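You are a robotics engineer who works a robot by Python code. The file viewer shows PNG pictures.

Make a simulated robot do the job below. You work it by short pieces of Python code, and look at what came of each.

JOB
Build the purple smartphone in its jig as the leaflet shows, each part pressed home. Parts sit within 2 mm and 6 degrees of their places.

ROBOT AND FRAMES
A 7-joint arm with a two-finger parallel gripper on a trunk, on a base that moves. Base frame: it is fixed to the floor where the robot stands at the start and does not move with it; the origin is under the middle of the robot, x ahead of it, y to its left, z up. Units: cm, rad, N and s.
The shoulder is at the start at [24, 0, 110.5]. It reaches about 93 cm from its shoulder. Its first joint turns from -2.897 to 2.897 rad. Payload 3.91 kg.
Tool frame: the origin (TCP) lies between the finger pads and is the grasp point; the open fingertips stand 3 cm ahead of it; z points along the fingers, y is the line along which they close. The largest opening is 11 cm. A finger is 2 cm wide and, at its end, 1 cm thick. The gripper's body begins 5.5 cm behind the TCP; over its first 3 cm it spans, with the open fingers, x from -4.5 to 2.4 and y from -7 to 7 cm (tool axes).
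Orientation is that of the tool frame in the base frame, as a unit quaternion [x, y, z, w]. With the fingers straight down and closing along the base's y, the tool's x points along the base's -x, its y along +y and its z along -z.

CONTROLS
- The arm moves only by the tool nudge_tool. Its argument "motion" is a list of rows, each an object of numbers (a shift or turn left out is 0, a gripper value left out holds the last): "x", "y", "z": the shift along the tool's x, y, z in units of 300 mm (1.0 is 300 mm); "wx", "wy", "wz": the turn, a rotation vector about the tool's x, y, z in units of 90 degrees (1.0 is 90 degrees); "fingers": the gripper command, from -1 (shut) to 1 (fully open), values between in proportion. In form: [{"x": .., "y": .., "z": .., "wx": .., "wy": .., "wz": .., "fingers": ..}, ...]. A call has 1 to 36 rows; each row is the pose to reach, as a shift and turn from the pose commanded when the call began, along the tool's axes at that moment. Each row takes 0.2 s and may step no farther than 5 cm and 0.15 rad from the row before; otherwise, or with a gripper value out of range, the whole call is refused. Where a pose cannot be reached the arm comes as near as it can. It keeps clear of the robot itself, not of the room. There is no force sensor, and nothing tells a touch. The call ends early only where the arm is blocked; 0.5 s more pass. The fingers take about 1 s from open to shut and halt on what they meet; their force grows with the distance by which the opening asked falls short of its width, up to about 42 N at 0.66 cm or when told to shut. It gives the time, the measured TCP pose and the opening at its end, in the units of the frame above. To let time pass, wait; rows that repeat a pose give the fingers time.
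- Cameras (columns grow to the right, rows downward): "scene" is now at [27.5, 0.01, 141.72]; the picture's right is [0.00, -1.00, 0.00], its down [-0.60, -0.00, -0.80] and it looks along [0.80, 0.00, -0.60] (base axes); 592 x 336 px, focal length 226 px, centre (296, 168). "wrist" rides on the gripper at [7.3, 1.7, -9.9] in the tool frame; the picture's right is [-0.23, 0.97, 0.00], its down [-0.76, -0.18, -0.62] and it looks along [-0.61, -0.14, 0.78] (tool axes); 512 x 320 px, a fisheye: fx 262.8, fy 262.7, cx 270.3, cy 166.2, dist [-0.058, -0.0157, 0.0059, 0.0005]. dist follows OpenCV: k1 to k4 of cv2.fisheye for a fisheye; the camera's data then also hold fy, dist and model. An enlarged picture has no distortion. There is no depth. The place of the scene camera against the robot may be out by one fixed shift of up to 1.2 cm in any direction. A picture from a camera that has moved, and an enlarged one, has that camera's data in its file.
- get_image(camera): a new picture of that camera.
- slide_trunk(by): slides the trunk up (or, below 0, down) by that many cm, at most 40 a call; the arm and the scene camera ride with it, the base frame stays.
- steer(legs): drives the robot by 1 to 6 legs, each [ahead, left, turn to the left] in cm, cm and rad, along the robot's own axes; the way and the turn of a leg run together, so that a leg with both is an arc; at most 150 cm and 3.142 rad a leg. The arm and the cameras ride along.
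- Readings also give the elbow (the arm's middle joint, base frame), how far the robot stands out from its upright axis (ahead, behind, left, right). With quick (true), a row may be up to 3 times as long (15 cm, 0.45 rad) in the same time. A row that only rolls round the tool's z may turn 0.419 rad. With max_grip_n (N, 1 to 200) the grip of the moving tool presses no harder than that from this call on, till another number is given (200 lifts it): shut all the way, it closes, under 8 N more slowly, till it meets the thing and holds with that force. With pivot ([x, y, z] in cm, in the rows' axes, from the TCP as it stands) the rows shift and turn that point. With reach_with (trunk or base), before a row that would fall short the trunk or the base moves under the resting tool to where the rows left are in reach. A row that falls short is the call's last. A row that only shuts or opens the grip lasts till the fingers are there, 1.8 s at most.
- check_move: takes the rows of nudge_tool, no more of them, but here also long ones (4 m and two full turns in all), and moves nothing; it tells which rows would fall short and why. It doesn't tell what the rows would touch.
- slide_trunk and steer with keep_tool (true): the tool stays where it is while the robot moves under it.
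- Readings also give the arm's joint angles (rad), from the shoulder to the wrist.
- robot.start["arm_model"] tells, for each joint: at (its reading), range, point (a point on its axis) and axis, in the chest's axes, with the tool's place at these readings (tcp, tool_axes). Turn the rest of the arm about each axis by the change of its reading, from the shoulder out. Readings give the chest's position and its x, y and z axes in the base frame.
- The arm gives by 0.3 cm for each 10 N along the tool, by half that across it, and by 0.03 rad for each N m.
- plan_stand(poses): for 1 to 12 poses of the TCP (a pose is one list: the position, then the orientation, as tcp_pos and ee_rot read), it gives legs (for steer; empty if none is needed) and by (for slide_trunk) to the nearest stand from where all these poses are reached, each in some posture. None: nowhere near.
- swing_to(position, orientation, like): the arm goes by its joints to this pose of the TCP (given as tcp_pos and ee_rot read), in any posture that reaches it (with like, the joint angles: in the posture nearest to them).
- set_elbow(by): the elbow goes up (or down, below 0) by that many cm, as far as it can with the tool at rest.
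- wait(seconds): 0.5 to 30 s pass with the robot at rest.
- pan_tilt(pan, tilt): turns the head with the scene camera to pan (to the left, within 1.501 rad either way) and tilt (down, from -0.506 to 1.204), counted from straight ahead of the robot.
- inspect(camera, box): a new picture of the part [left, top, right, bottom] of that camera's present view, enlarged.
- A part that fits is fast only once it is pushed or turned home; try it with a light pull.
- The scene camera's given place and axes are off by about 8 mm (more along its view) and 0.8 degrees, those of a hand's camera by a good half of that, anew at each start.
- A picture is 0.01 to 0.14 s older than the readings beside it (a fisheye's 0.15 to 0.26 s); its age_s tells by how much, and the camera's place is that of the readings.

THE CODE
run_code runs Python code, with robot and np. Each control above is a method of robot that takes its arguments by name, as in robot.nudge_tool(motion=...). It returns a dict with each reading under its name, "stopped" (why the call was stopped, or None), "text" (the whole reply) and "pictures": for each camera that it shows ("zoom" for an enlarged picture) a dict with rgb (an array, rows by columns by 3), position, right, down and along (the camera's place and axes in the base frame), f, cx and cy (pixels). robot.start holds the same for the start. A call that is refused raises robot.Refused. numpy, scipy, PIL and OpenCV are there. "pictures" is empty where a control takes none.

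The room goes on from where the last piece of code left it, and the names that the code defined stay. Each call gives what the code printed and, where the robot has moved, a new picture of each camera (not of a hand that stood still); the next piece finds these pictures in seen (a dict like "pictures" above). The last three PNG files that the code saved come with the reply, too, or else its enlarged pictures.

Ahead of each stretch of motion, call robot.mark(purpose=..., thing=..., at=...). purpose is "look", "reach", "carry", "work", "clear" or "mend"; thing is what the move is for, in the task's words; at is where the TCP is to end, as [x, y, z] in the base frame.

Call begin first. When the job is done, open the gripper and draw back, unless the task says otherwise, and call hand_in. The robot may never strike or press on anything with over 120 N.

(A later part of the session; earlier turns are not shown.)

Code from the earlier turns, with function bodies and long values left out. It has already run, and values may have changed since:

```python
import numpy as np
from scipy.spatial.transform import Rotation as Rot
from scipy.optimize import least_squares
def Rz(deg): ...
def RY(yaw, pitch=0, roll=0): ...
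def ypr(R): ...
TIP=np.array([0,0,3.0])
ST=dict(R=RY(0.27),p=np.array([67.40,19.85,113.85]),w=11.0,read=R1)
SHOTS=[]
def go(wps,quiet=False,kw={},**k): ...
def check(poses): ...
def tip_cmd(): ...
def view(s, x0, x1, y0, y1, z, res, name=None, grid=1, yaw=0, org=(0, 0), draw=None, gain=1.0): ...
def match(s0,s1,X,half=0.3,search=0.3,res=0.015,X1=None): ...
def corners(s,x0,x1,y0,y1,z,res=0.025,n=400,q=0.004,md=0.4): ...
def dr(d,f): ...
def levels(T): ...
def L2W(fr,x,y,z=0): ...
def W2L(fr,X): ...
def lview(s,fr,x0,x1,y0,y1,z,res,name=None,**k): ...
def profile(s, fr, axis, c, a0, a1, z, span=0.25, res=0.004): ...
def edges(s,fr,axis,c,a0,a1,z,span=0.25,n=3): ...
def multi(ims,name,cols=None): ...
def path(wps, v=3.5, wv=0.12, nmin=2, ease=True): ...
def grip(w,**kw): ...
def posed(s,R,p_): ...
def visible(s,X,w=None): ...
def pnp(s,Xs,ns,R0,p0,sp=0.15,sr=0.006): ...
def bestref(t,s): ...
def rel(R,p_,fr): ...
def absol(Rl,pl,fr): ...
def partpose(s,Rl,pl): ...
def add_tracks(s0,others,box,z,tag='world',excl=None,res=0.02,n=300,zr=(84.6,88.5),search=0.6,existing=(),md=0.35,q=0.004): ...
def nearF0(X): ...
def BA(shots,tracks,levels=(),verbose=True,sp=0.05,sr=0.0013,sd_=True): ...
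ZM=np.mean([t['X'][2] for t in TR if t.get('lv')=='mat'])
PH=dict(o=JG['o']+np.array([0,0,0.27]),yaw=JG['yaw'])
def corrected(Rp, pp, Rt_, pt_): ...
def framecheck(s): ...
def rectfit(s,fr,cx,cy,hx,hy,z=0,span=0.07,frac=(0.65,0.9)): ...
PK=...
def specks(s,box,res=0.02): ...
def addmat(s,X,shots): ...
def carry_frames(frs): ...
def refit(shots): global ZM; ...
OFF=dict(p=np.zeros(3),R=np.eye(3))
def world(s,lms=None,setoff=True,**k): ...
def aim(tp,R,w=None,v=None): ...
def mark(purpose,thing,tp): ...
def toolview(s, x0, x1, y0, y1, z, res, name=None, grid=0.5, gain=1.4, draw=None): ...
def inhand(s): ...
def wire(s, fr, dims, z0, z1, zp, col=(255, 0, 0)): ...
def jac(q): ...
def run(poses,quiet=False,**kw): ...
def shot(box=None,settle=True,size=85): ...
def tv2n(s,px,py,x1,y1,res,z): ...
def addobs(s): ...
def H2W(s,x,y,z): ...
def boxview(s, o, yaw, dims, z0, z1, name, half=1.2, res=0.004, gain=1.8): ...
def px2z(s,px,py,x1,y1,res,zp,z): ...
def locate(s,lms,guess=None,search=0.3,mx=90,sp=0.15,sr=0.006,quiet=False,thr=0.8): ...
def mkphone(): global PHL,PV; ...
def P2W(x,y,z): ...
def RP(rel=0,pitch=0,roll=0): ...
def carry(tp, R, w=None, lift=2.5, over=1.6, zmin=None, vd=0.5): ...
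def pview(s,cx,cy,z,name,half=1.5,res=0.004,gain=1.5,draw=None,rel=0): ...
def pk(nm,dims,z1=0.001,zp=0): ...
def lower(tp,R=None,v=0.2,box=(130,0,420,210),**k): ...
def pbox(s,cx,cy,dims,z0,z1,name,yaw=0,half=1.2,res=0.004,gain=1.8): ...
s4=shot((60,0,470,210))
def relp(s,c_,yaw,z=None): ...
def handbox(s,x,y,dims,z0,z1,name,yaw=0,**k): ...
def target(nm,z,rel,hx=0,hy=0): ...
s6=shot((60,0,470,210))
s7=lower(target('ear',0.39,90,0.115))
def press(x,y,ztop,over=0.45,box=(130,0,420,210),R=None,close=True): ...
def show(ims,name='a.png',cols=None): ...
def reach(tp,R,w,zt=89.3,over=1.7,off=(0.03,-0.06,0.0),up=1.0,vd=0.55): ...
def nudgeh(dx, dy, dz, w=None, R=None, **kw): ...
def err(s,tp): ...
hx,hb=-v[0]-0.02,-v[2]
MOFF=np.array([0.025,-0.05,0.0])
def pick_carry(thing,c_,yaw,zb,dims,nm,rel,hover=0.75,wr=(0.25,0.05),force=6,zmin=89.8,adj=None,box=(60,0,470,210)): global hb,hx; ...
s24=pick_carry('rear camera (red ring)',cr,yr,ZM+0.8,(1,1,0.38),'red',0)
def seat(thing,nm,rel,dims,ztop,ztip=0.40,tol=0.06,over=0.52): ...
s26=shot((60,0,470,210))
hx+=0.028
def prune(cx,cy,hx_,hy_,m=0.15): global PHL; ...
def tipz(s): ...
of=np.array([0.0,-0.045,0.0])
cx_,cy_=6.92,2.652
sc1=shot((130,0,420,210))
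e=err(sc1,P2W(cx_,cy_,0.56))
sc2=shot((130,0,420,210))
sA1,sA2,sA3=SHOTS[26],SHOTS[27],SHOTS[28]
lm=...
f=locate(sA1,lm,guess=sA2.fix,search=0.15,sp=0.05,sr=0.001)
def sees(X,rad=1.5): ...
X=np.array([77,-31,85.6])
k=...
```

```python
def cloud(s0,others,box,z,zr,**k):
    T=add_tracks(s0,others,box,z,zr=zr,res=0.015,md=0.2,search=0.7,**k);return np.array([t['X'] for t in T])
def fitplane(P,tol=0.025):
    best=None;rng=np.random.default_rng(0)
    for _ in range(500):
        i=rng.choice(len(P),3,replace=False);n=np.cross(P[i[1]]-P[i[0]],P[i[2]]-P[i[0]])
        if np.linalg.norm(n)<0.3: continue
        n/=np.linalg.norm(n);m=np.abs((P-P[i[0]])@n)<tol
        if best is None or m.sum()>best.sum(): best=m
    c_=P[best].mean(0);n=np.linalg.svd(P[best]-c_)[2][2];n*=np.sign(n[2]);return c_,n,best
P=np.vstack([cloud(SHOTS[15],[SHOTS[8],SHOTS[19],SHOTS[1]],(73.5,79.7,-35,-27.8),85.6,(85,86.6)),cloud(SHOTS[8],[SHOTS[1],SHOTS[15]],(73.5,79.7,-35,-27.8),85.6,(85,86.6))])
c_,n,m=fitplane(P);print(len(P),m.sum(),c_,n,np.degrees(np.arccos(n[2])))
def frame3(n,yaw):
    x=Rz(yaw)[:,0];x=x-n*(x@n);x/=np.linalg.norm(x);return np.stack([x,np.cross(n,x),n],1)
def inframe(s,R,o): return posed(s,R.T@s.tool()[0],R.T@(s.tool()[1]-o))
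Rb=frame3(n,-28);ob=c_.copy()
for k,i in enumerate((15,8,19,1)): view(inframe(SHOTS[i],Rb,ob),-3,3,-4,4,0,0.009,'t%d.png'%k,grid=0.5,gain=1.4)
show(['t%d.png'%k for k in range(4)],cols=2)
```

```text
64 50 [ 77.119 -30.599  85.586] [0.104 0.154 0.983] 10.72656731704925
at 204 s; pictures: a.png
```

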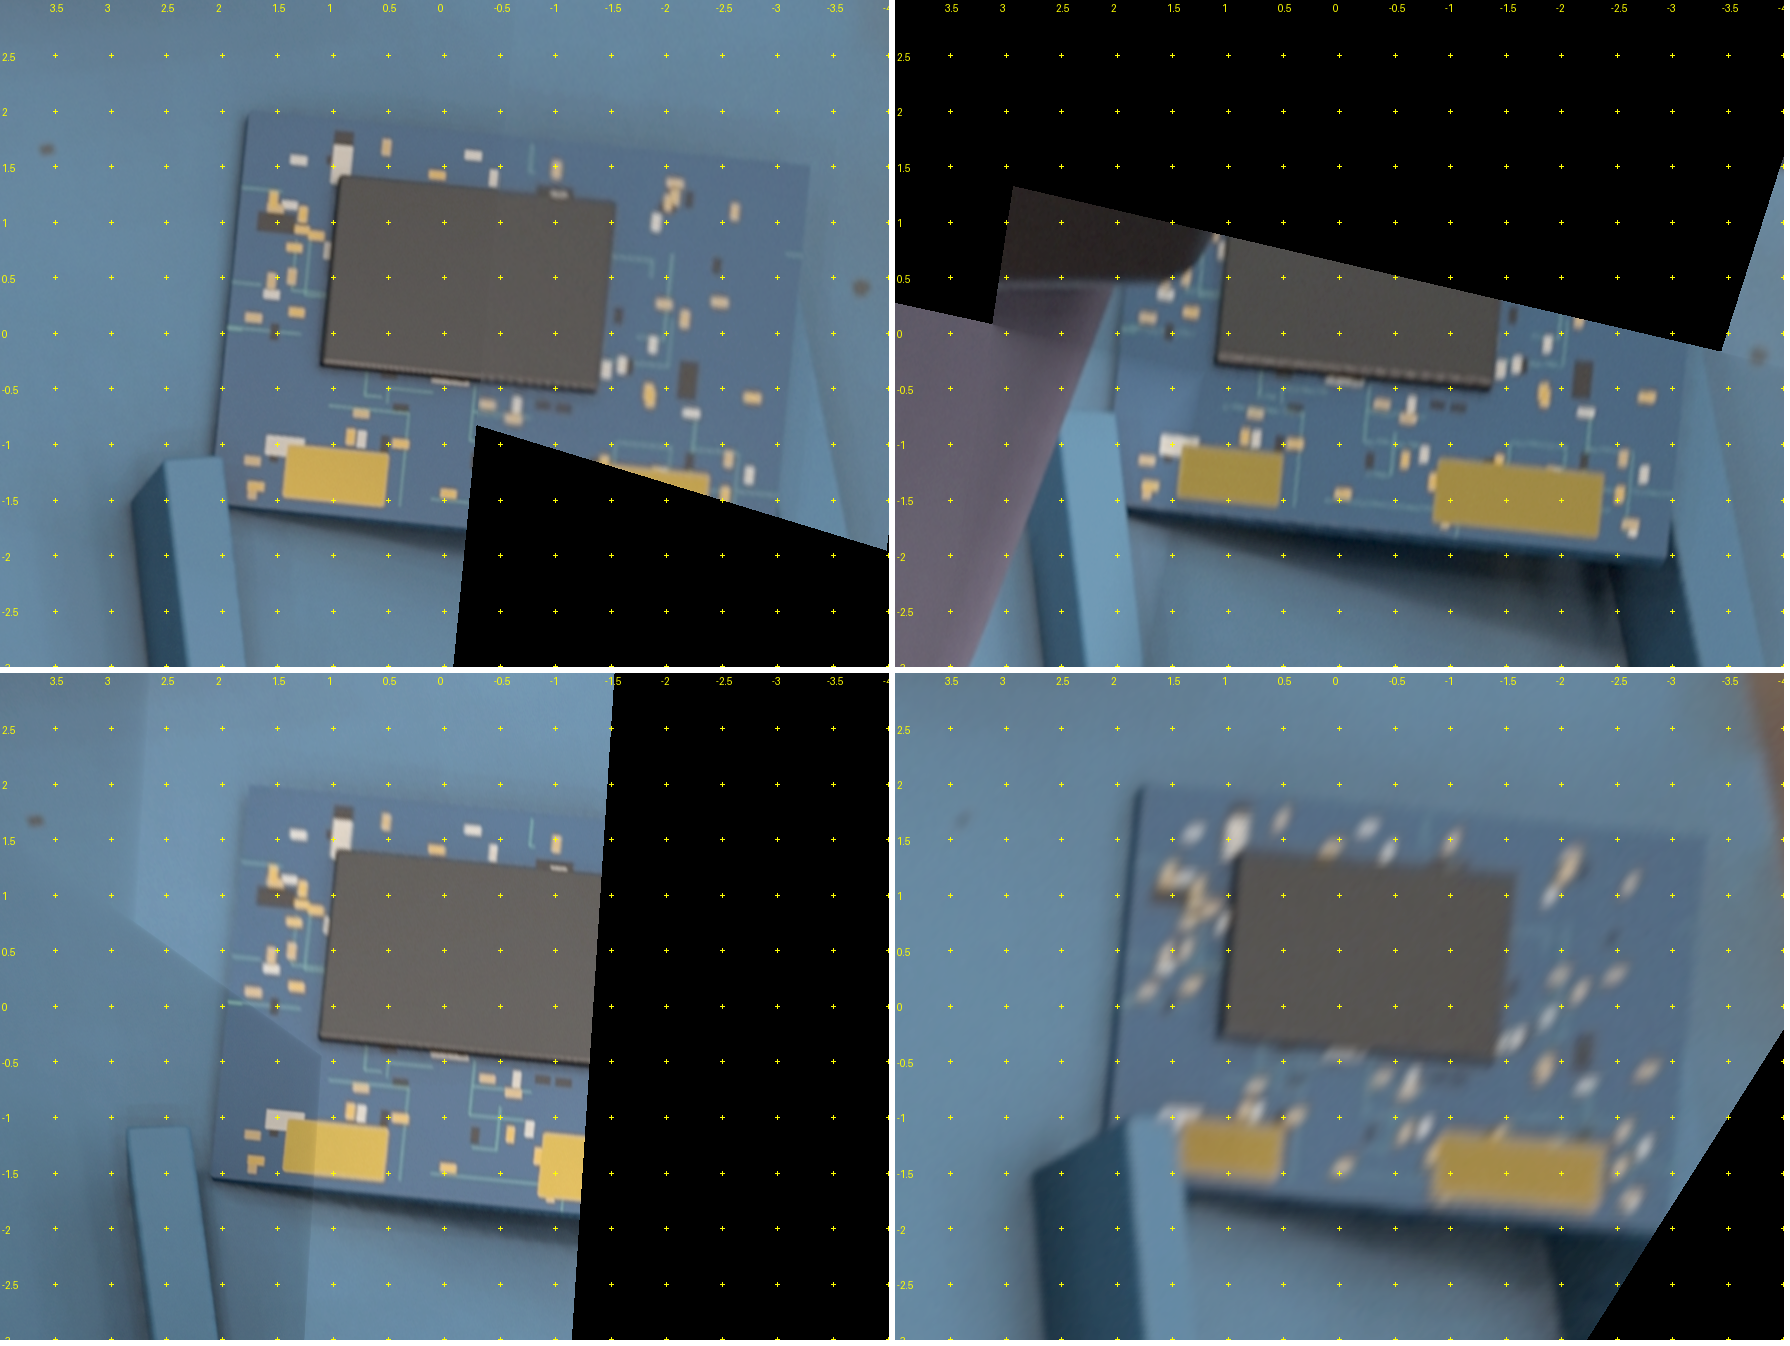

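```python
ob=ob+Rb@np.array([0,-0.6,0]);Rb=Rb@Rz(-5.2);print(ob,Rot.from_matrix(Rb).as_euler('ZYX',degrees=True))
Rg_=Rb@RY(90);g1=ob+Rb@np.array([0,0.34,-0.13])
mark('reach','main board',g1)
wp=reach(g1+Rb[:,2]*1.2,Rg_,4.5,zt=90.5,over=1.7,off=(0.03,-0.02,-0.03))
pl_=path(wp);check(pl_);run(pl_)
s32=shot((60,0,470,210));world(s32)
def lmset(refs,box,excl=None,z=0,n=60,md=0.3,half=0.24,q=0.01):
    out=[]
    for v in refs:
        C=corners(v,*box,z,res=0.012,n=n,md=md,q=q);C=C[visible(v,C)]
        for X in C:
            if excl is not None and excl(X): continue
            if any(np.linalg.norm(t['X']-X)<md for t in out): continue
            out.append(dict(X=X,refs=[v],half=half))
    return out
for k,s_ in enumerate((s32,SHOTS[15])): view(inframe(s_,Rb,ob),-2.5,2.5,-3.2,3.2,0,0.007,'t%d.png'%k,grid=0.5,gain=1.4)
show(['t0.png','t1.png'])
v=inframe(s32,Rb,ob);print('tip in board',v.fix[1]+v.fix[0]@TIP,ypr(v.fix[0]))
```

```text
[ 76.842 -31.12   85.697] [-33.318   0.141 -10.726]
every row is in reach
t 207.8 cmd [ 77.42  -30.193  89.663] [56.708 10.726 -0.143] | read-cmd [ 0.07   0.033 -0.003] [-0.118  0.151  0.02 ] w 4.5 q [-0.339, 1.672, 1.662, 2.002, 1.419, 1.281, 0.524] stopped None
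locate: n 9 of 14 inl 9 med 0.22 sd deg [0.061 0.071 0.035] cm [0.006 0.008 0.018] | shift [-0.072 -0.018  0.045] [ 0.025 -0.009 -0.037]
shot 79 tip [ 77.103 -30.671  86.749] in phone [ -2.284 -30.627  -0.646] tip-cmd [-0.004 -0.015  0.034] [-0.193  0.173  0.098] w 4.5
tip in board [-0.031  0.313  1.13 ] [89.81   0.172  0.062]
at 208 s; pictures: scene, wrist, a.png
```

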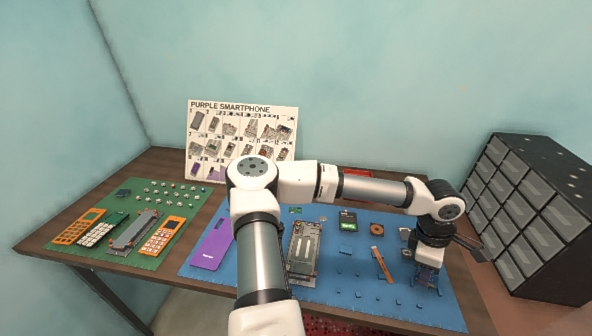

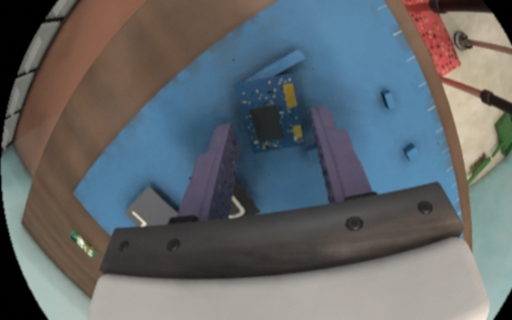

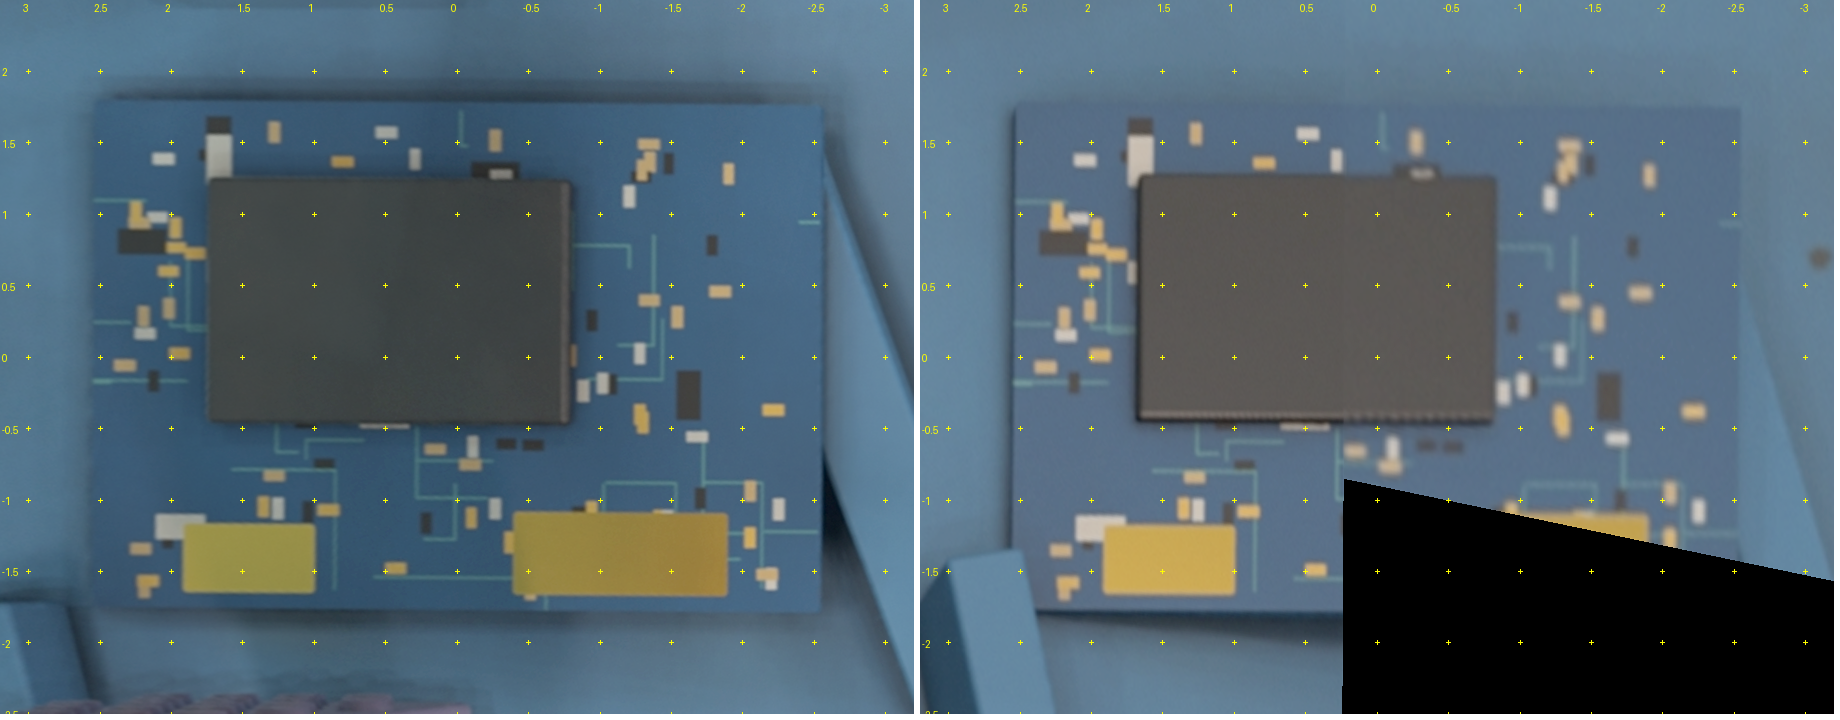

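```python
ob=ob+Rb@np.array([0.012,0,0]);Rb=Rb@Rz(-0.33)
vb=inframe(s32,Rb,ob)
MB=lmset([vb],(-1.75,1.75,-2.5,2.5),excl=lambda X:-0.7<X[0]<1.5 and -1.05<X[1]<2.0,half=0.2);print(len(MB))
def intool(s,lms,guess,**k):
    # tool pose in a part's own axes, from the part's marks
    f=locate(s,lms,guess=guess,**dict(dict(search=0.25,sp=0.2,sr=0.05),**k));print('tip in part',f[1]+f[0]@TIP,ypr(f[0]));return f
Rg_=Rb@RY(90);g1=ob+Rb@np.array([0,0.34,-0.13])
OFF['p']=np.array([0.01,-0.02,0.0])
go([(g1-OFF['p'],Rg_,None,0.35)],quiet=True)
s33=shot((130,0,420,210));world(s33,quiet=True)
f=intool(s33,MB,inframe(s33,Rb,ob).fix)
```

```text
43
shot 80 tip [ 77.046 -30.87   85.492] in phone [ -2.303 -30.833  -1.903] tip-cmd [ 0.032 -0.022 -0.014] [0.17  0.197 0.02 ] w 4.5
locate: n 43 of 43 inl 43 med 0.09 sd deg [0.117 0.128 0.037] cm [0.002 0.006 0.011] | shift [ 0.004  0.001 -0.007] [-0.079  0.009  0.09 ]
tip in part [ 0.024  0.354 -0.149] [90.087  0.206  0.142]
at 210 s; pictures: scene, wrist, 1510_zoom.png, 1511_zoom.png, 1512_zoom.png
```

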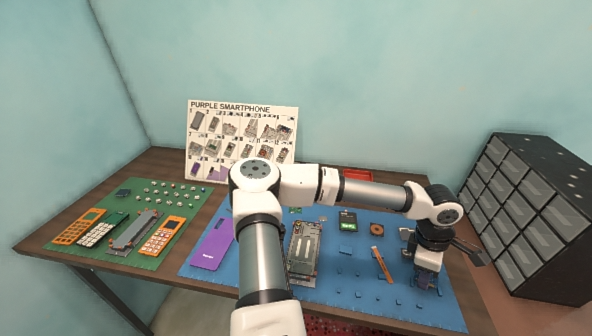

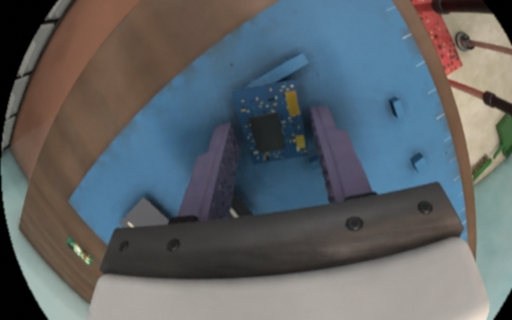

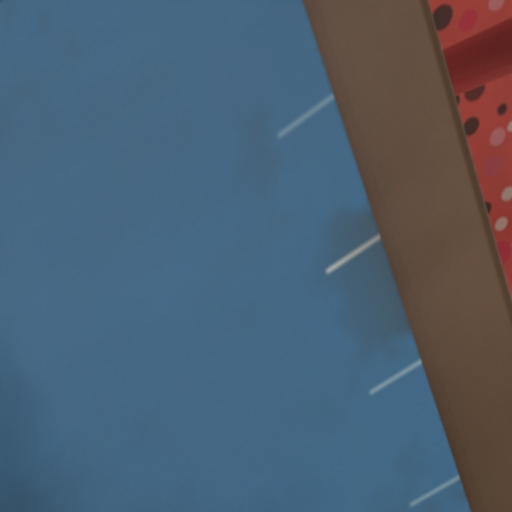

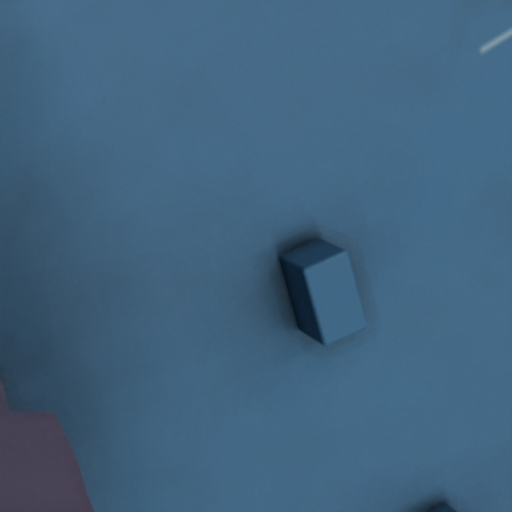

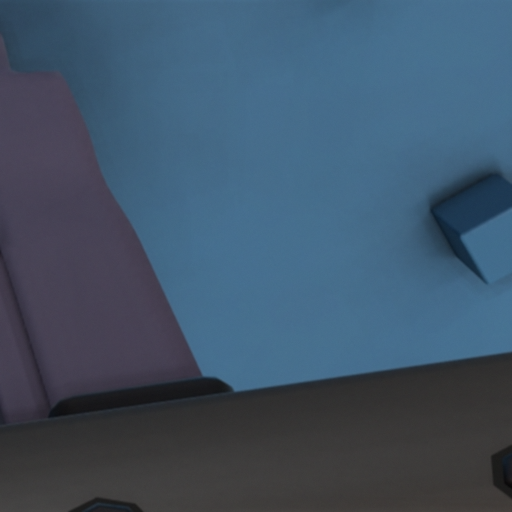

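```python
grip(0,max_grip_n=7)
s34=shot((200,40,340,190));f=intool(s34,MB,f);print(s34.read['width'])
assert 3.3<s34.read['width']<3.6 and abs(ypr(f[0])[2])<3 and abs(ypr(f[0])[1])<3
PK['main']=(5.015,-1.05)
def tool_for(f,x,y,z,yaw=0):
    # true tip position and orientation that put the part's origin at this place in the phone
    Rp=Rz(PH['yaw']+yaw);return P2W(x,y,z)+Rp@(f[1]+f[0]@TIP),Rp@f[0]
def part_in_phone(s,f):
    Rp,pp=partpose(s,*f);o=W2L(PH,pp);a=Rot.from_matrix(Rz(-PH['yaw'])@Rp).as_euler('ZYX',degrees=True);print('part in phone',o,'ypr',a);return o,a
tg,Rg_=tool_for(f,*PK['main'],1.15)
OFF.update(p=MOFF.copy(),R=np.eye(3))
mark('carry','main board',tg-[0,0,0.6])
go(carry(tg,Rg_,zmin=90.0,over=1.3))
s35=shot((60,0,470,210));world(s35);f=intool(s35,MB,f);part_in_phone(s35,f)
pview(s35,5,-1,0.25,'a.png',half=(3.3,4),res=0.007,draw=lambda v:wire(v,dict(o=np.r_[PK['main'],0],yaw=0),(3.55,5.1),0.25,1.15,0.25));
```

```text
t 212.4 cmd [ 77.327 -30.386  88.454] [56.372 10.726 -0.081] | read-cmd [-0.017  0.056 -0.024] [ 0.125  0.102 -0.135] w 3.54 q [-0.33, 1.658, 1.686, 1.998, 1.442, 1.265, 0.52] stopped None
locate: n 38 of 38 inl 38 med 0.12 sd deg [0.128 0.152 0.04 ] cm [0.002 0.007 0.013] | shift [-0.028 -0.    -0.022] [ 0.123  0.477 -0.526]
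tip in part [-0.004  0.354 -0.171] [90.21   0.683 -0.385]
3.53
t 216.6 cmd [89.84  -2.538 91.373] [79.489  0.683 -0.385] | read-cmd [ 0.01  -0.062 -0.033] [-0.36   0.082  0.05 ] w 3.53 q [-0.913, 1.766, 1.676, 1.96, 1.415, 1.395, 0.742] stopped None
locate: n 19 of 22 inl 18 med 0.22 sd deg [0.045 0.044 0.027] cm [0.005 0.009 0.016] | shift [-0.026 -0.011 -0.039] [ 0.028 -0.047 -0.013]
shot 82 tip [89.783 -2.667 88.325] in phone [ 4.965 -0.753  0.93 ] tip-cmd [-0.03  -0.098 -0.048] [-0.251  0.202  0.169] w 3.53
locate: n 37 of 38 inl 37 med 0.14 sd deg [0.138 0.157 0.041] cm [0.002 0.008 0.014] | shift [-0.002 -0.006  0.014] [-0.034  0.085 -0.032]
tip in part [-0.006  0.348 -0.158] [90.176  0.768 -0.417]
part in phone [ 4.97  -1.101  1.089] ypr [-0.214 -0.201 -0.116]
at 217 s; pictures: scene, wrist, a.png
```

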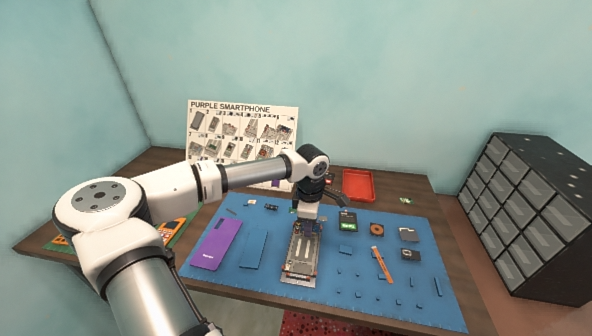

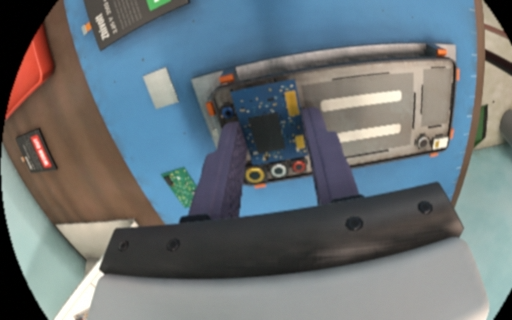

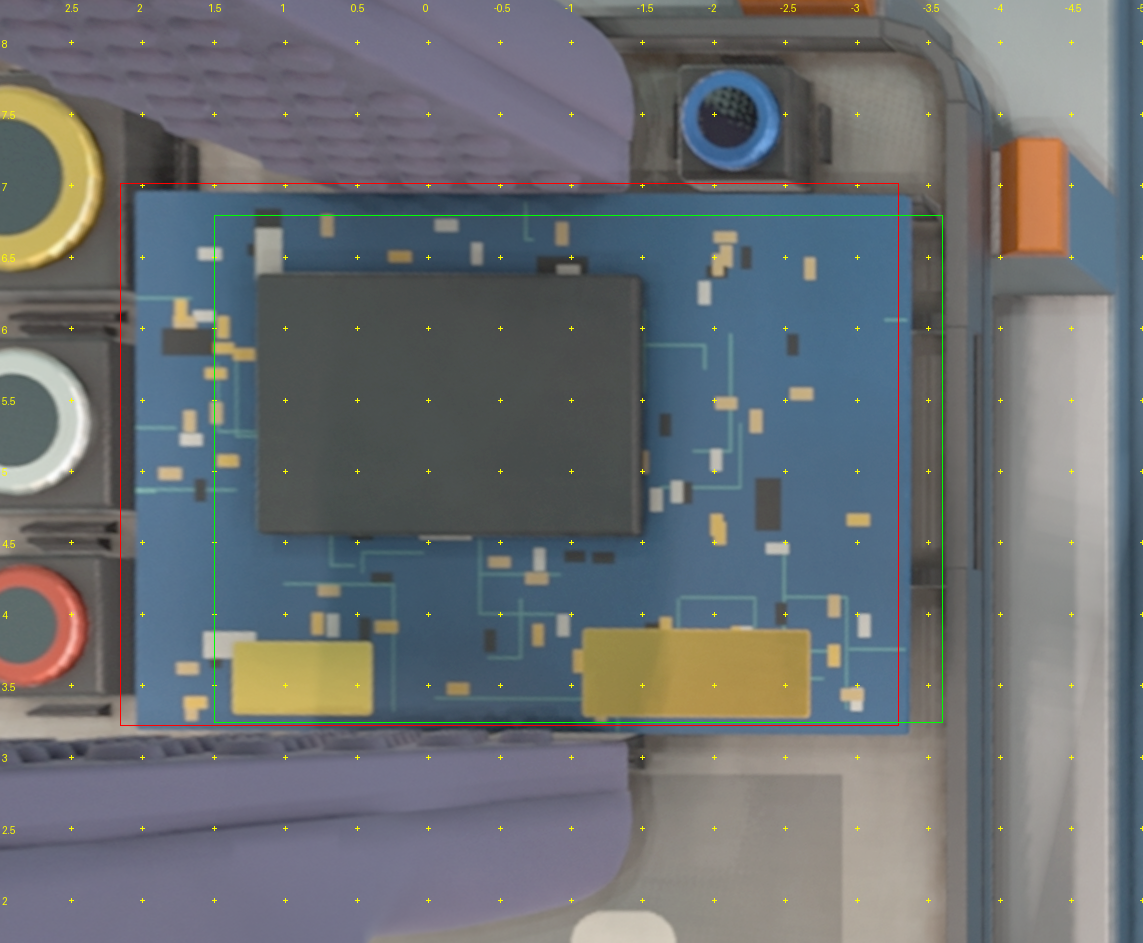

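```python
OFF['p']=0.6*OFF['p']+0.4*MOFF
tg,Rg_=tool_for(f,*PK['main'],0.59)
go([(tg-OFF['p'],ST['R'],None,0.18)],quiet=True)
s36=shot((130,0,420,210));world(s36,quiet=True);f=intool(s36,MB,f,quiet=True);o,a_=part_in_phone(s36,f)
```

```text
shot 83 tip [89.906 -2.657 87.859] in phone [ 5.084 -0.72   0.464] tip-cmd [ 0.063 -0.111  0.003] [-0.264  0.15   0.148] w 3.52
tip in part [-0.005  0.351 -0.164] [90.134  0.816 -0.335]
part in phone [ 5.088 -1.071  0.628] ypr [-0.186 -0.098 -0.016]
at 219 s; pictures: scene, wrist, 1555_zoom.png, 1556_zoom.png, 1557_zoom.png
```

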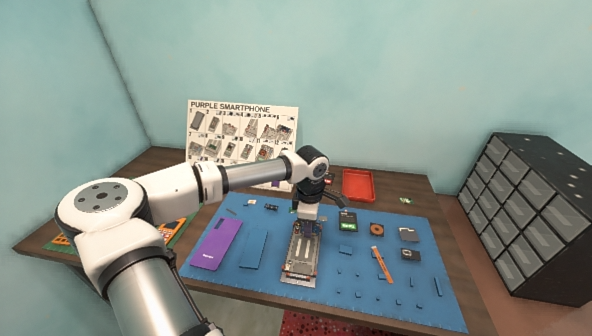

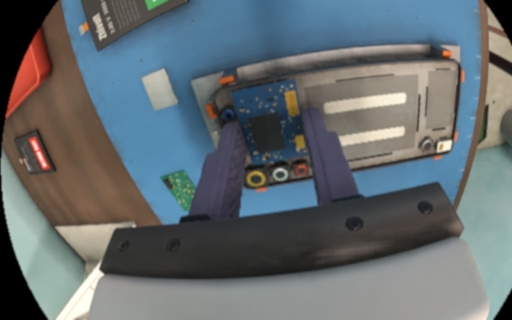

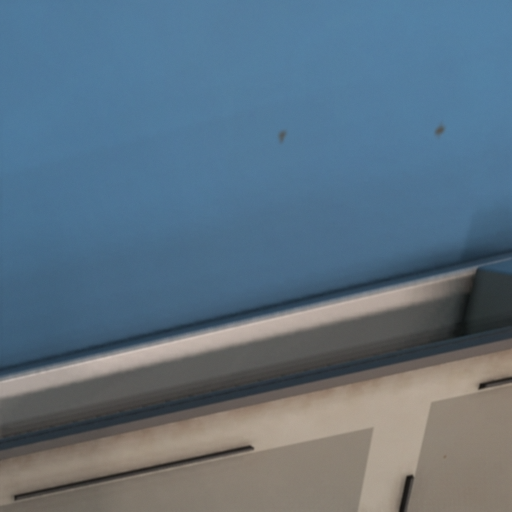

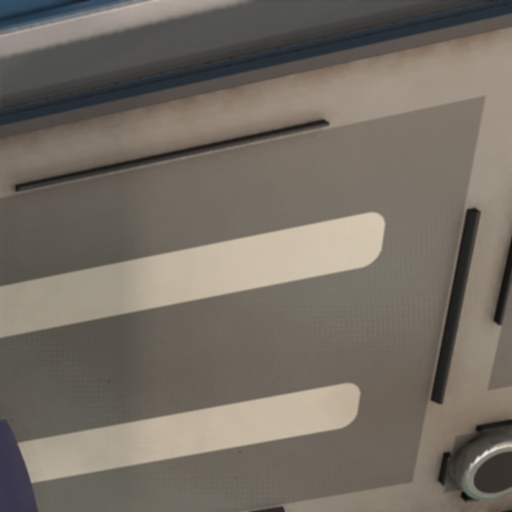

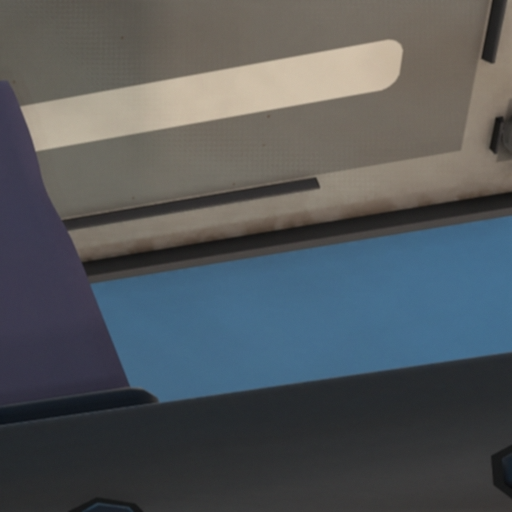

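```python
def nudgep(dx,dy,dz,w=None,**kw):
    p_=ST['p']+Rz(PH['yaw'])@np.array([dx,dy,dz]);R=ST['R']
    return run([(p_,R,None)]+([(p_,R,None),(p_,R,w)] if w is not None else []),**dict(dict(quiet=True),**kw))
nudgep(-0.06,0.015,-0.02,4.05)
mark('work','main board (press home)',P2W(5.2,-0.9,0.42))
go([(tip_cmd()+[0,0,0.6],ST['R'],None,0.35)],quiet=True)
s37=shot((130,0,420,210));world(s37,quiet=True,setoff=False)
def findpart(s,lms,x,y,z,yaw=0,**k):
    v=inframe(s,Rz(PH['yaw']+yaw),P2W(x,y,z));f=locate(s,lms,guess=v.fix,**dict(dict(search=0.3,sp=0.3,sr=0.08),**k));return part_in_phone(s,f)
findpart(s37,MB,*PK['main'],0.4)
pview(s37,5,-1,0.25,'a.png',half=(3.3,4),res=0.007,draw=lambda v:wire(v,dict(o=np.r_[PK['main'],0],yaw=0),(3.55,5.1),0.25,0.25,0.25));
```

```text
shot 84 tip [89.787 -2.533 88.346] in phone [ 4.944 -0.621  0.951] tip-cmd [-0.    -0.013 -0.09 ] [0.26  0.22  0.152] w 4.01
locate: n 42 of 43 inl 42 med 0.15 sd deg [0.141 0.149 0.041] cm [0.002 0.006 0.013] | shift [ 0.033 -0.007  0.018] [-0.271  0.081  0.333]
part in phone [ 4.98  -1.042  0.381] ypr [0.266 0.333 0.08 ]
at 221 s; pictures: scene, wrist, a.png
```

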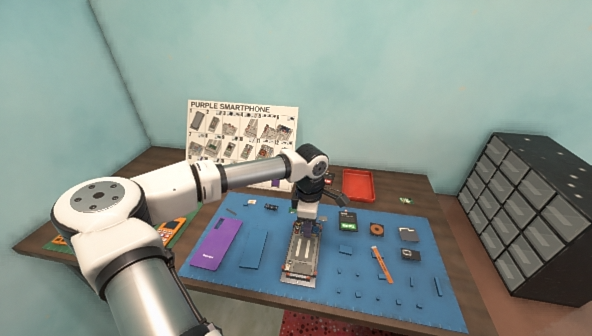

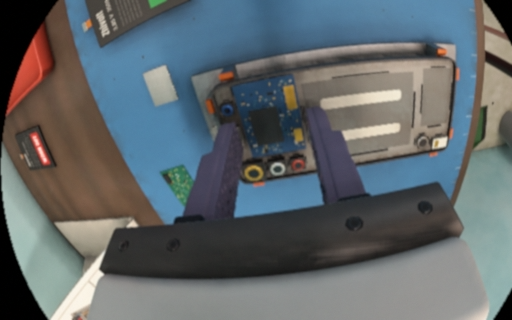

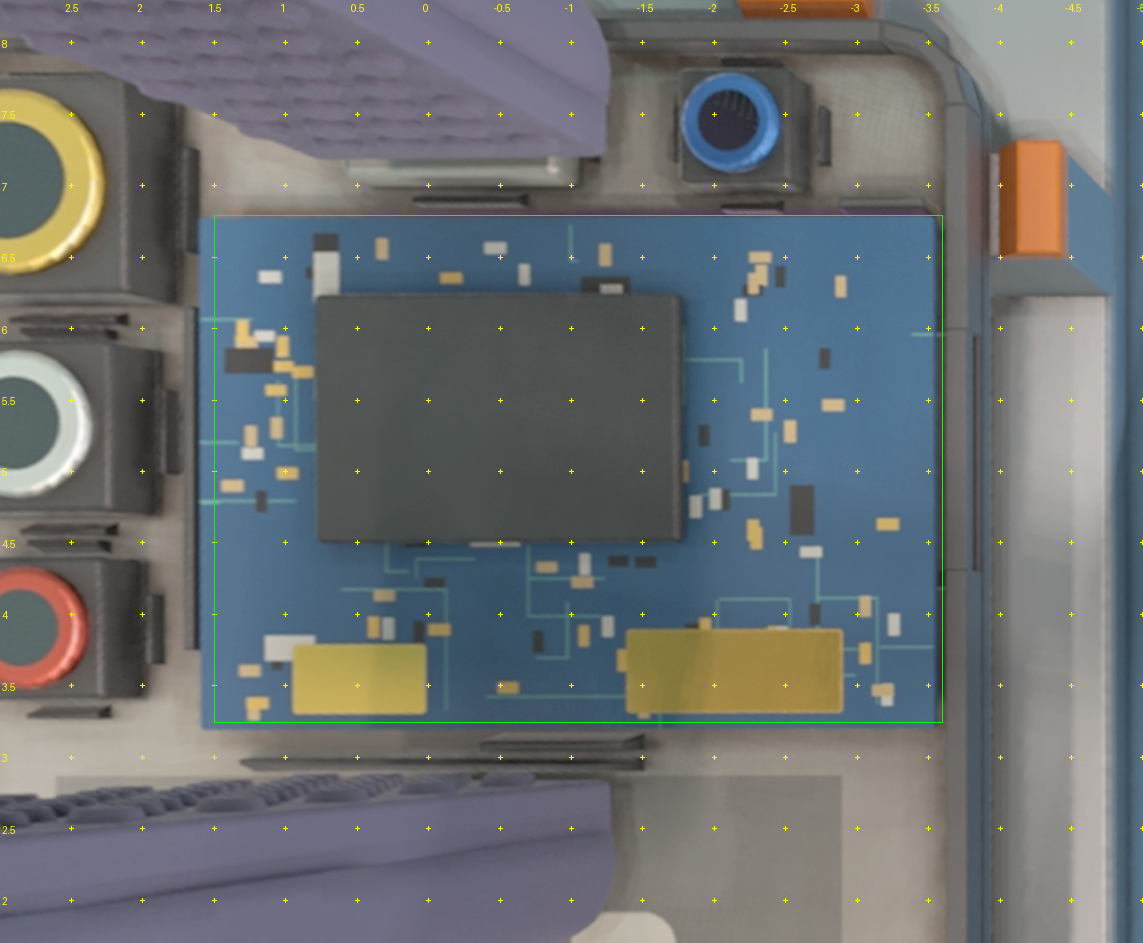

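```python
OFF['p']=MOFF.copy()
s38=press(5.2,-0.95,0.34,over=0.55)
findpart(s38,MB,*PK['main'],0.27)
cs=np.array([96.5,-7.7,0])
print(sees(np.r_[cs[:2],ZM],1.3))
boxview(s4,cs,-10,(2.1,2.7),ZM,ZM+0.15,'t0.png',half=1.8,res=0.006);boxview(s37,cs,-10,(2.1,2.7),ZM,ZM+0.15,'t1.png',half=1.8,res=0.006);boxview(s24,cs,-10,(2.1,2.7),ZM,ZM+0.15,'t2.png',half=1.8,res=0.006)
show(['t0.png','t1.png','t2.png'])
```

```text
shot 85 tip [90.005 -2.918 87.848] in phone [ 5.23  -0.958  0.453] tip-cmd [ 0.052 -0.064  0.563] [0.24  0.001 0.517] w 0.02
locate: n 24 of 24 inl 24 med 0.10 sd deg [0.347 0.34  0.122] cm [0.003 0.008 0.017] | shift [ 0.015 -0.006 -0.011] [-0.209 -0.144  0.311]
part in phone [ 4.999 -1.045  0.283] ypr [ 0.205  0.311 -0.146]
[(17, 5, 36.4, [0.76, 0.62, -0.18]), (21, 5, 18.7, [0.4, 0.22, -0.89]), (22, 5, 18.2, [0.41, 0.22, -0.88]), (23, 5, 18.2, [0.42, 0.22, -0.88]), (24, 5, 18.7, [0.4, 0.22, -0.89]), (25, 5, 18.3, [0.41, 0.22, -0.88]), (27, 5, 18.2, [0.41, 0.22, -0.88]), (28, 5, 18.2, [0.41, 0.22, -0.88]), (29, 5, 18.4, [0.41, 0.22, -0.89]), (30, 5, 15.0, [-0.01, 0.43, -0.9]), (31, 5, 15.0, [-0.01, 0.43, -0.9]), (32, 5, 18.1, [0.39, 0.12, -0.91]), (33, 5, 17.7, [0.4, 0.13, -0.91]), (34, 5, 18.2, [0.39, 0.12, -0.91]), (35, 5, 17.8, [0.42, 0.12, -0.9]), (38, 5, 25.6, [0.75, -0.12, -0.65]), (55, 5, 17.6, [0.4, -0.49, -0.77]), (56, 5, 17.6, [0.4, -0.49, -0.77]), (82, 5, 19.4, [0.49, 0.1, -0.86]), (83, 5, 18.9, [0.5, 0.11, -0.86]), (84, 5, 19.3, [0.49, 0.1, -0.87]), (85, 5, 18.8, [0.5, 0.12, -0.86])]
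at 226 s; pictures: scene, wrist, a.png
```

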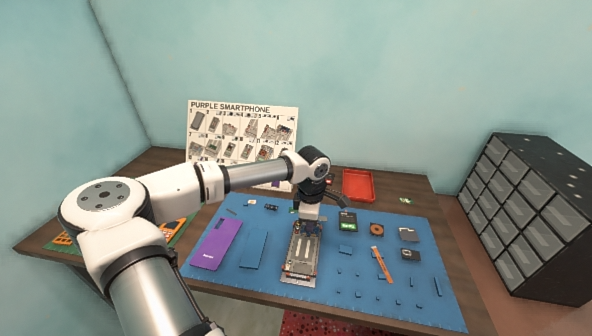

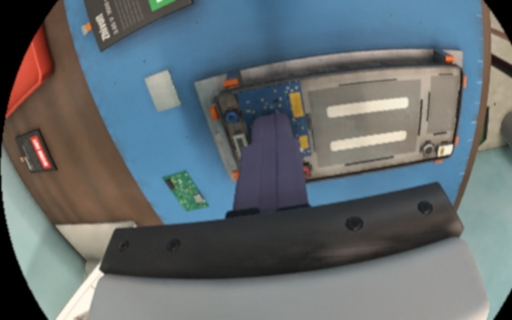

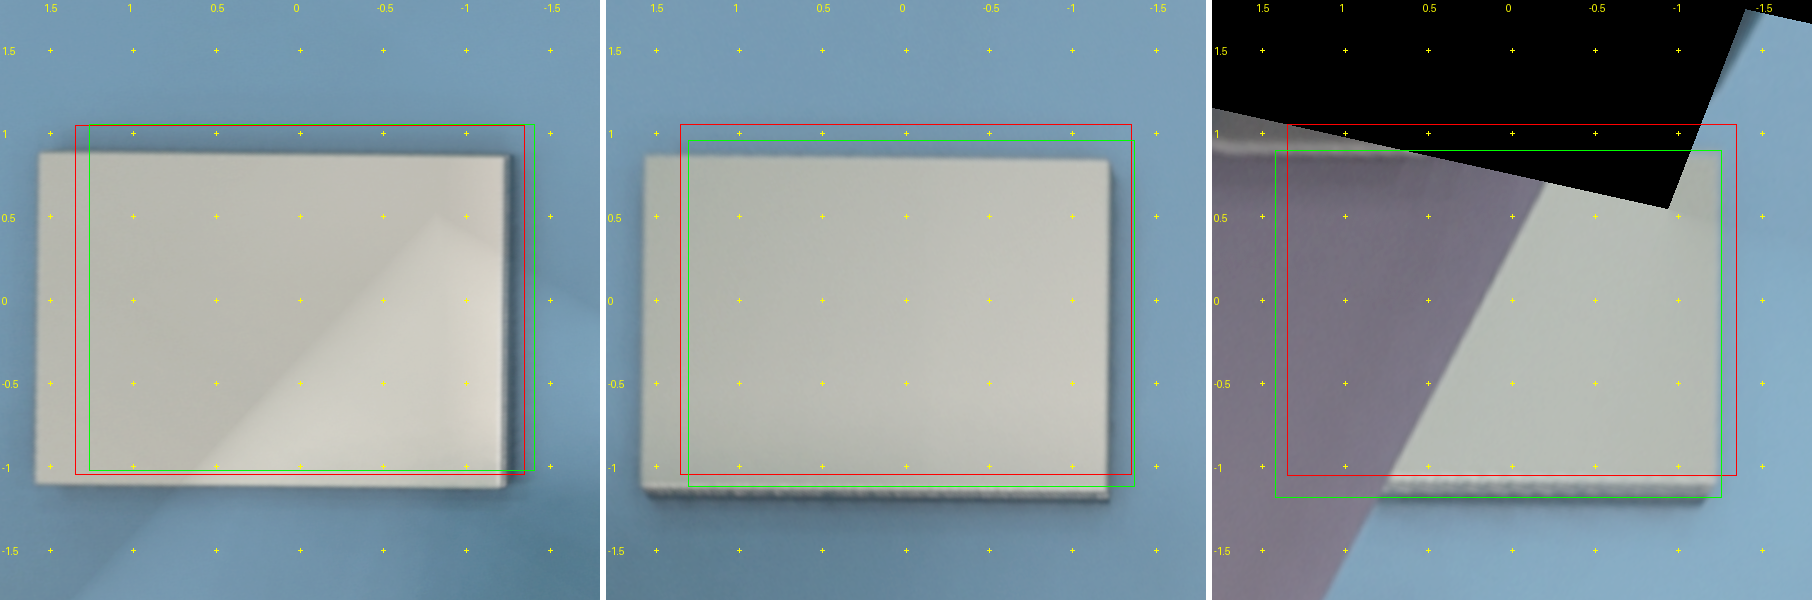

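```python
def addphone(lms,o,a,tag):
    # a fitted part's marks become landmarks of the phone
    Rp=Rz(PH['yaw'])@Rot.from_euler('ZYX',a,degrees=True).as_matrix();pp=P2W(*o);V={}
    for t in lms:
        r_=t['refs'][0]
        if id(r_) not in V: V[id(r_)]=posed(r_,Rp@r_.fix[0],pp+Rp@r_.fix[1])
        PHL.append(dict(X=pp+Rp@t['X'],refs=[V[id(r_)]],half=t['half'],tag='phone',part=tag,ob={}))
addphone(MB,[5.0,-1.045,0.283],[0.2,0,0],'main')
cs=cs+Rz(-10)@np.array([-0.115,0.17,0]);ys=-10.5;print(W2L(PH,cs))
g1=np.r_[cs[:2],ZM+0.06]
mark('reach','shield can',g1)
go(reach(g1,RY(ys+90),2.6,zt=89.2,over=3.0,off=(0.02,-0.05,0.02),vd=0.65))
s39=shot((60,0,470,210));world(s39);v=relp(s39,cs,ys+90)
boxview(s39,cs,ys+90,(2.8,2.0),ZM,ZM+0.14,'a.png',half=2,res=0.005);
```

```text
[ 12.384  -4.28  -87.395]
t 228.4 cmd [96.396 -7.463 88.16 ] [79.5  0.  -0. ] | read-cmd [-0.006  0.093  0.03 ] [-0.212  0.161  0.015] w 2.61 q [-0.682, 1.705, 1.744, 1.693, 1.454, 1.382, 0.777] stopped None
locate: n 27 of 30 inl 26 med 0.31 sd deg [0.065 0.05  0.048] cm [0.005 0.012 0.013] | shift [ 0.049  0.05  -0.015] [ 0.044  0.003 -0.022]
shot 86 tip [96.436 -7.489 85.202] in phone [12.399 -4.253 -2.193] tip-cmd [ 0.04  -0.026  0.042] [-0.186  0.224  0.051] w 2.61
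tip rel part [ 0.027 -0.015  0.082] ypr [-0.186  0.224  0.051]
at 229 s; pictures: scene, wrist, a.png
```

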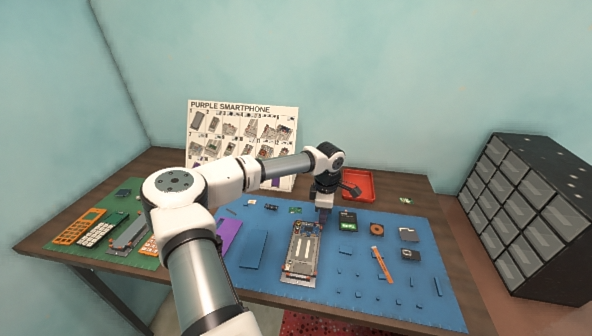

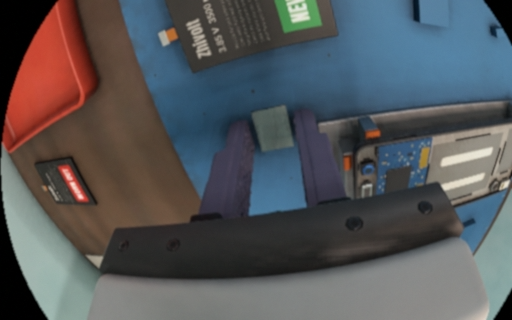

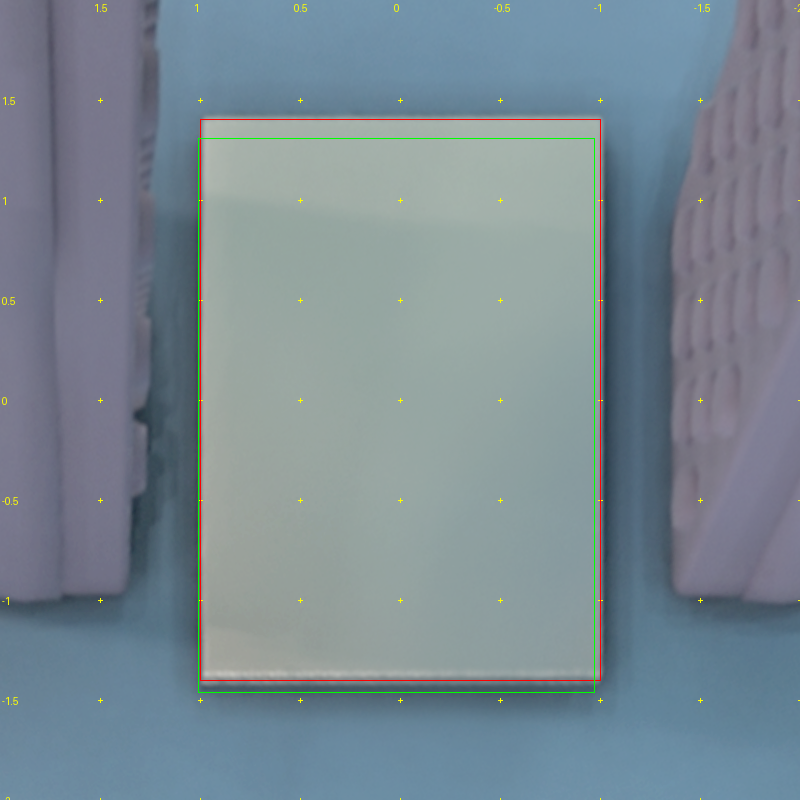

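```python
PK['chip']=(5.39,-0.595)
s40=pick_carry('shield can',cs+Rz(ys+90)@np.array([0.012,0,0]),ys+90,ZM,(2.8,2.0,0.14),'chip',90,hover=0.95,force=7,zmin=89.4,adj=(0,0,-0.04))
```

```text
shot 87 tip [96.486 -7.473 85.191] in phone [12.445 -4.228 -2.204] tip-cmd [ 0.09  -0.01   0.071] [0.115 0.097 0.031] w 1.97
tip rel part [ 0.04  -0.061  0.071] ypr [0.115 0.097 0.031]
locate: n 41 of 48 inl 41 med 0.23 sd deg [0.042 0.034 0.017] cm [0.002 0.004 0.009] | shift [-0.003 -0.01  -0.047] [-0.026 -0.047 -0.023]
shot 88 tip [90.288 -2.58  88.438] in phone [ 5.445 -0.574  1.043] tip-cmd [ 0.076 -0.079  0.022] [0.235 0.049 0.062] w 1.97
hx,hb -0.04002059935886299 -0.07132849649877926 err [ 0.055 -0.019  0.022]
at 234 s; pictures: scene, wrist, a.png
```

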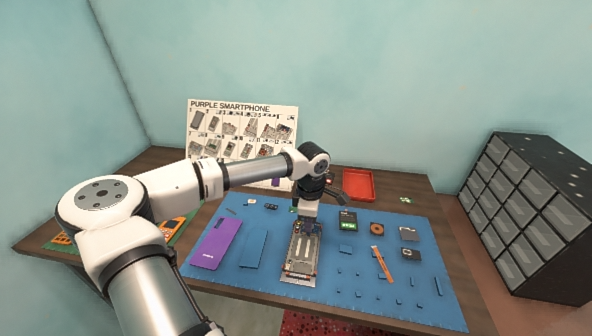

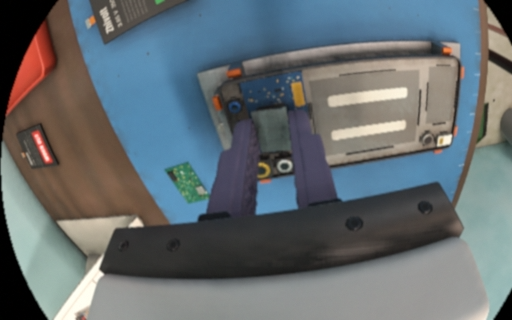

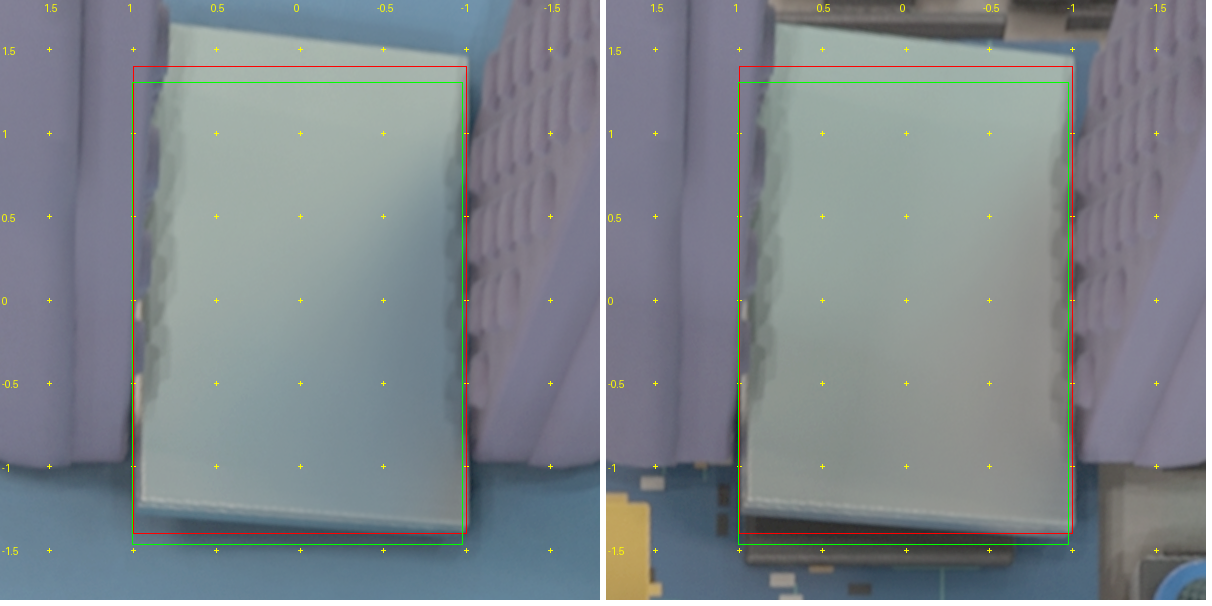

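```python
def fitpts(v,pts,model,x0,prior=None,lines=()):
    # v: posed shot; pts: points as they appear (3D, on any plane); model: the same points in the part's axes
    ns=np.array([v.norm(np.array(p_,float)) for p_ in pts]);M=np.array(model,float)
    def res(x):
        R=Rot.from_euler('ZYX',x[3:],degrees=True).as_matrix();r=((v.norm(M@R.T+x[:3])-ns)*1400).ravel()
        return np.r_[r,(x-x0)/prior] if prior is not None else r
    s_=least_squares(res,np.array(x0,float));print('fit',s_.x,'res',np.round(s_.fun[:2*len(M)],1));return s_.x
z1=hb+0.14;pp_=lambda x,y:(x+hx,y,z1)
x=fitpts(inhand(s40),[pp_(-1.205,0.955),pp_(-1.355,-1.005),pp_(1.445,-1.005),pp_(1.655,0.79)],[(-1.39,.99,0),(-1.39,-.99,0),(1.39,-.99,0),(1.39,0.83,0)],np.array([0,0,0.25,0,0,9.]),prior=np.array([.3,.02,.1,.5,3,5]))
handbox(s40,x[0],0,(2.8,2.0),0.1,0.25,'a.png',half=2,res=0.004,gain=1.2);
```

```text
fit [-0.049 -0.007  0.322 -0.031 -0.142  9.136] res [-0.1  0.1  0.3 -0.1  0.1  0.2 -0.1 -0.3]
at 234 s; pictures: a.png
```

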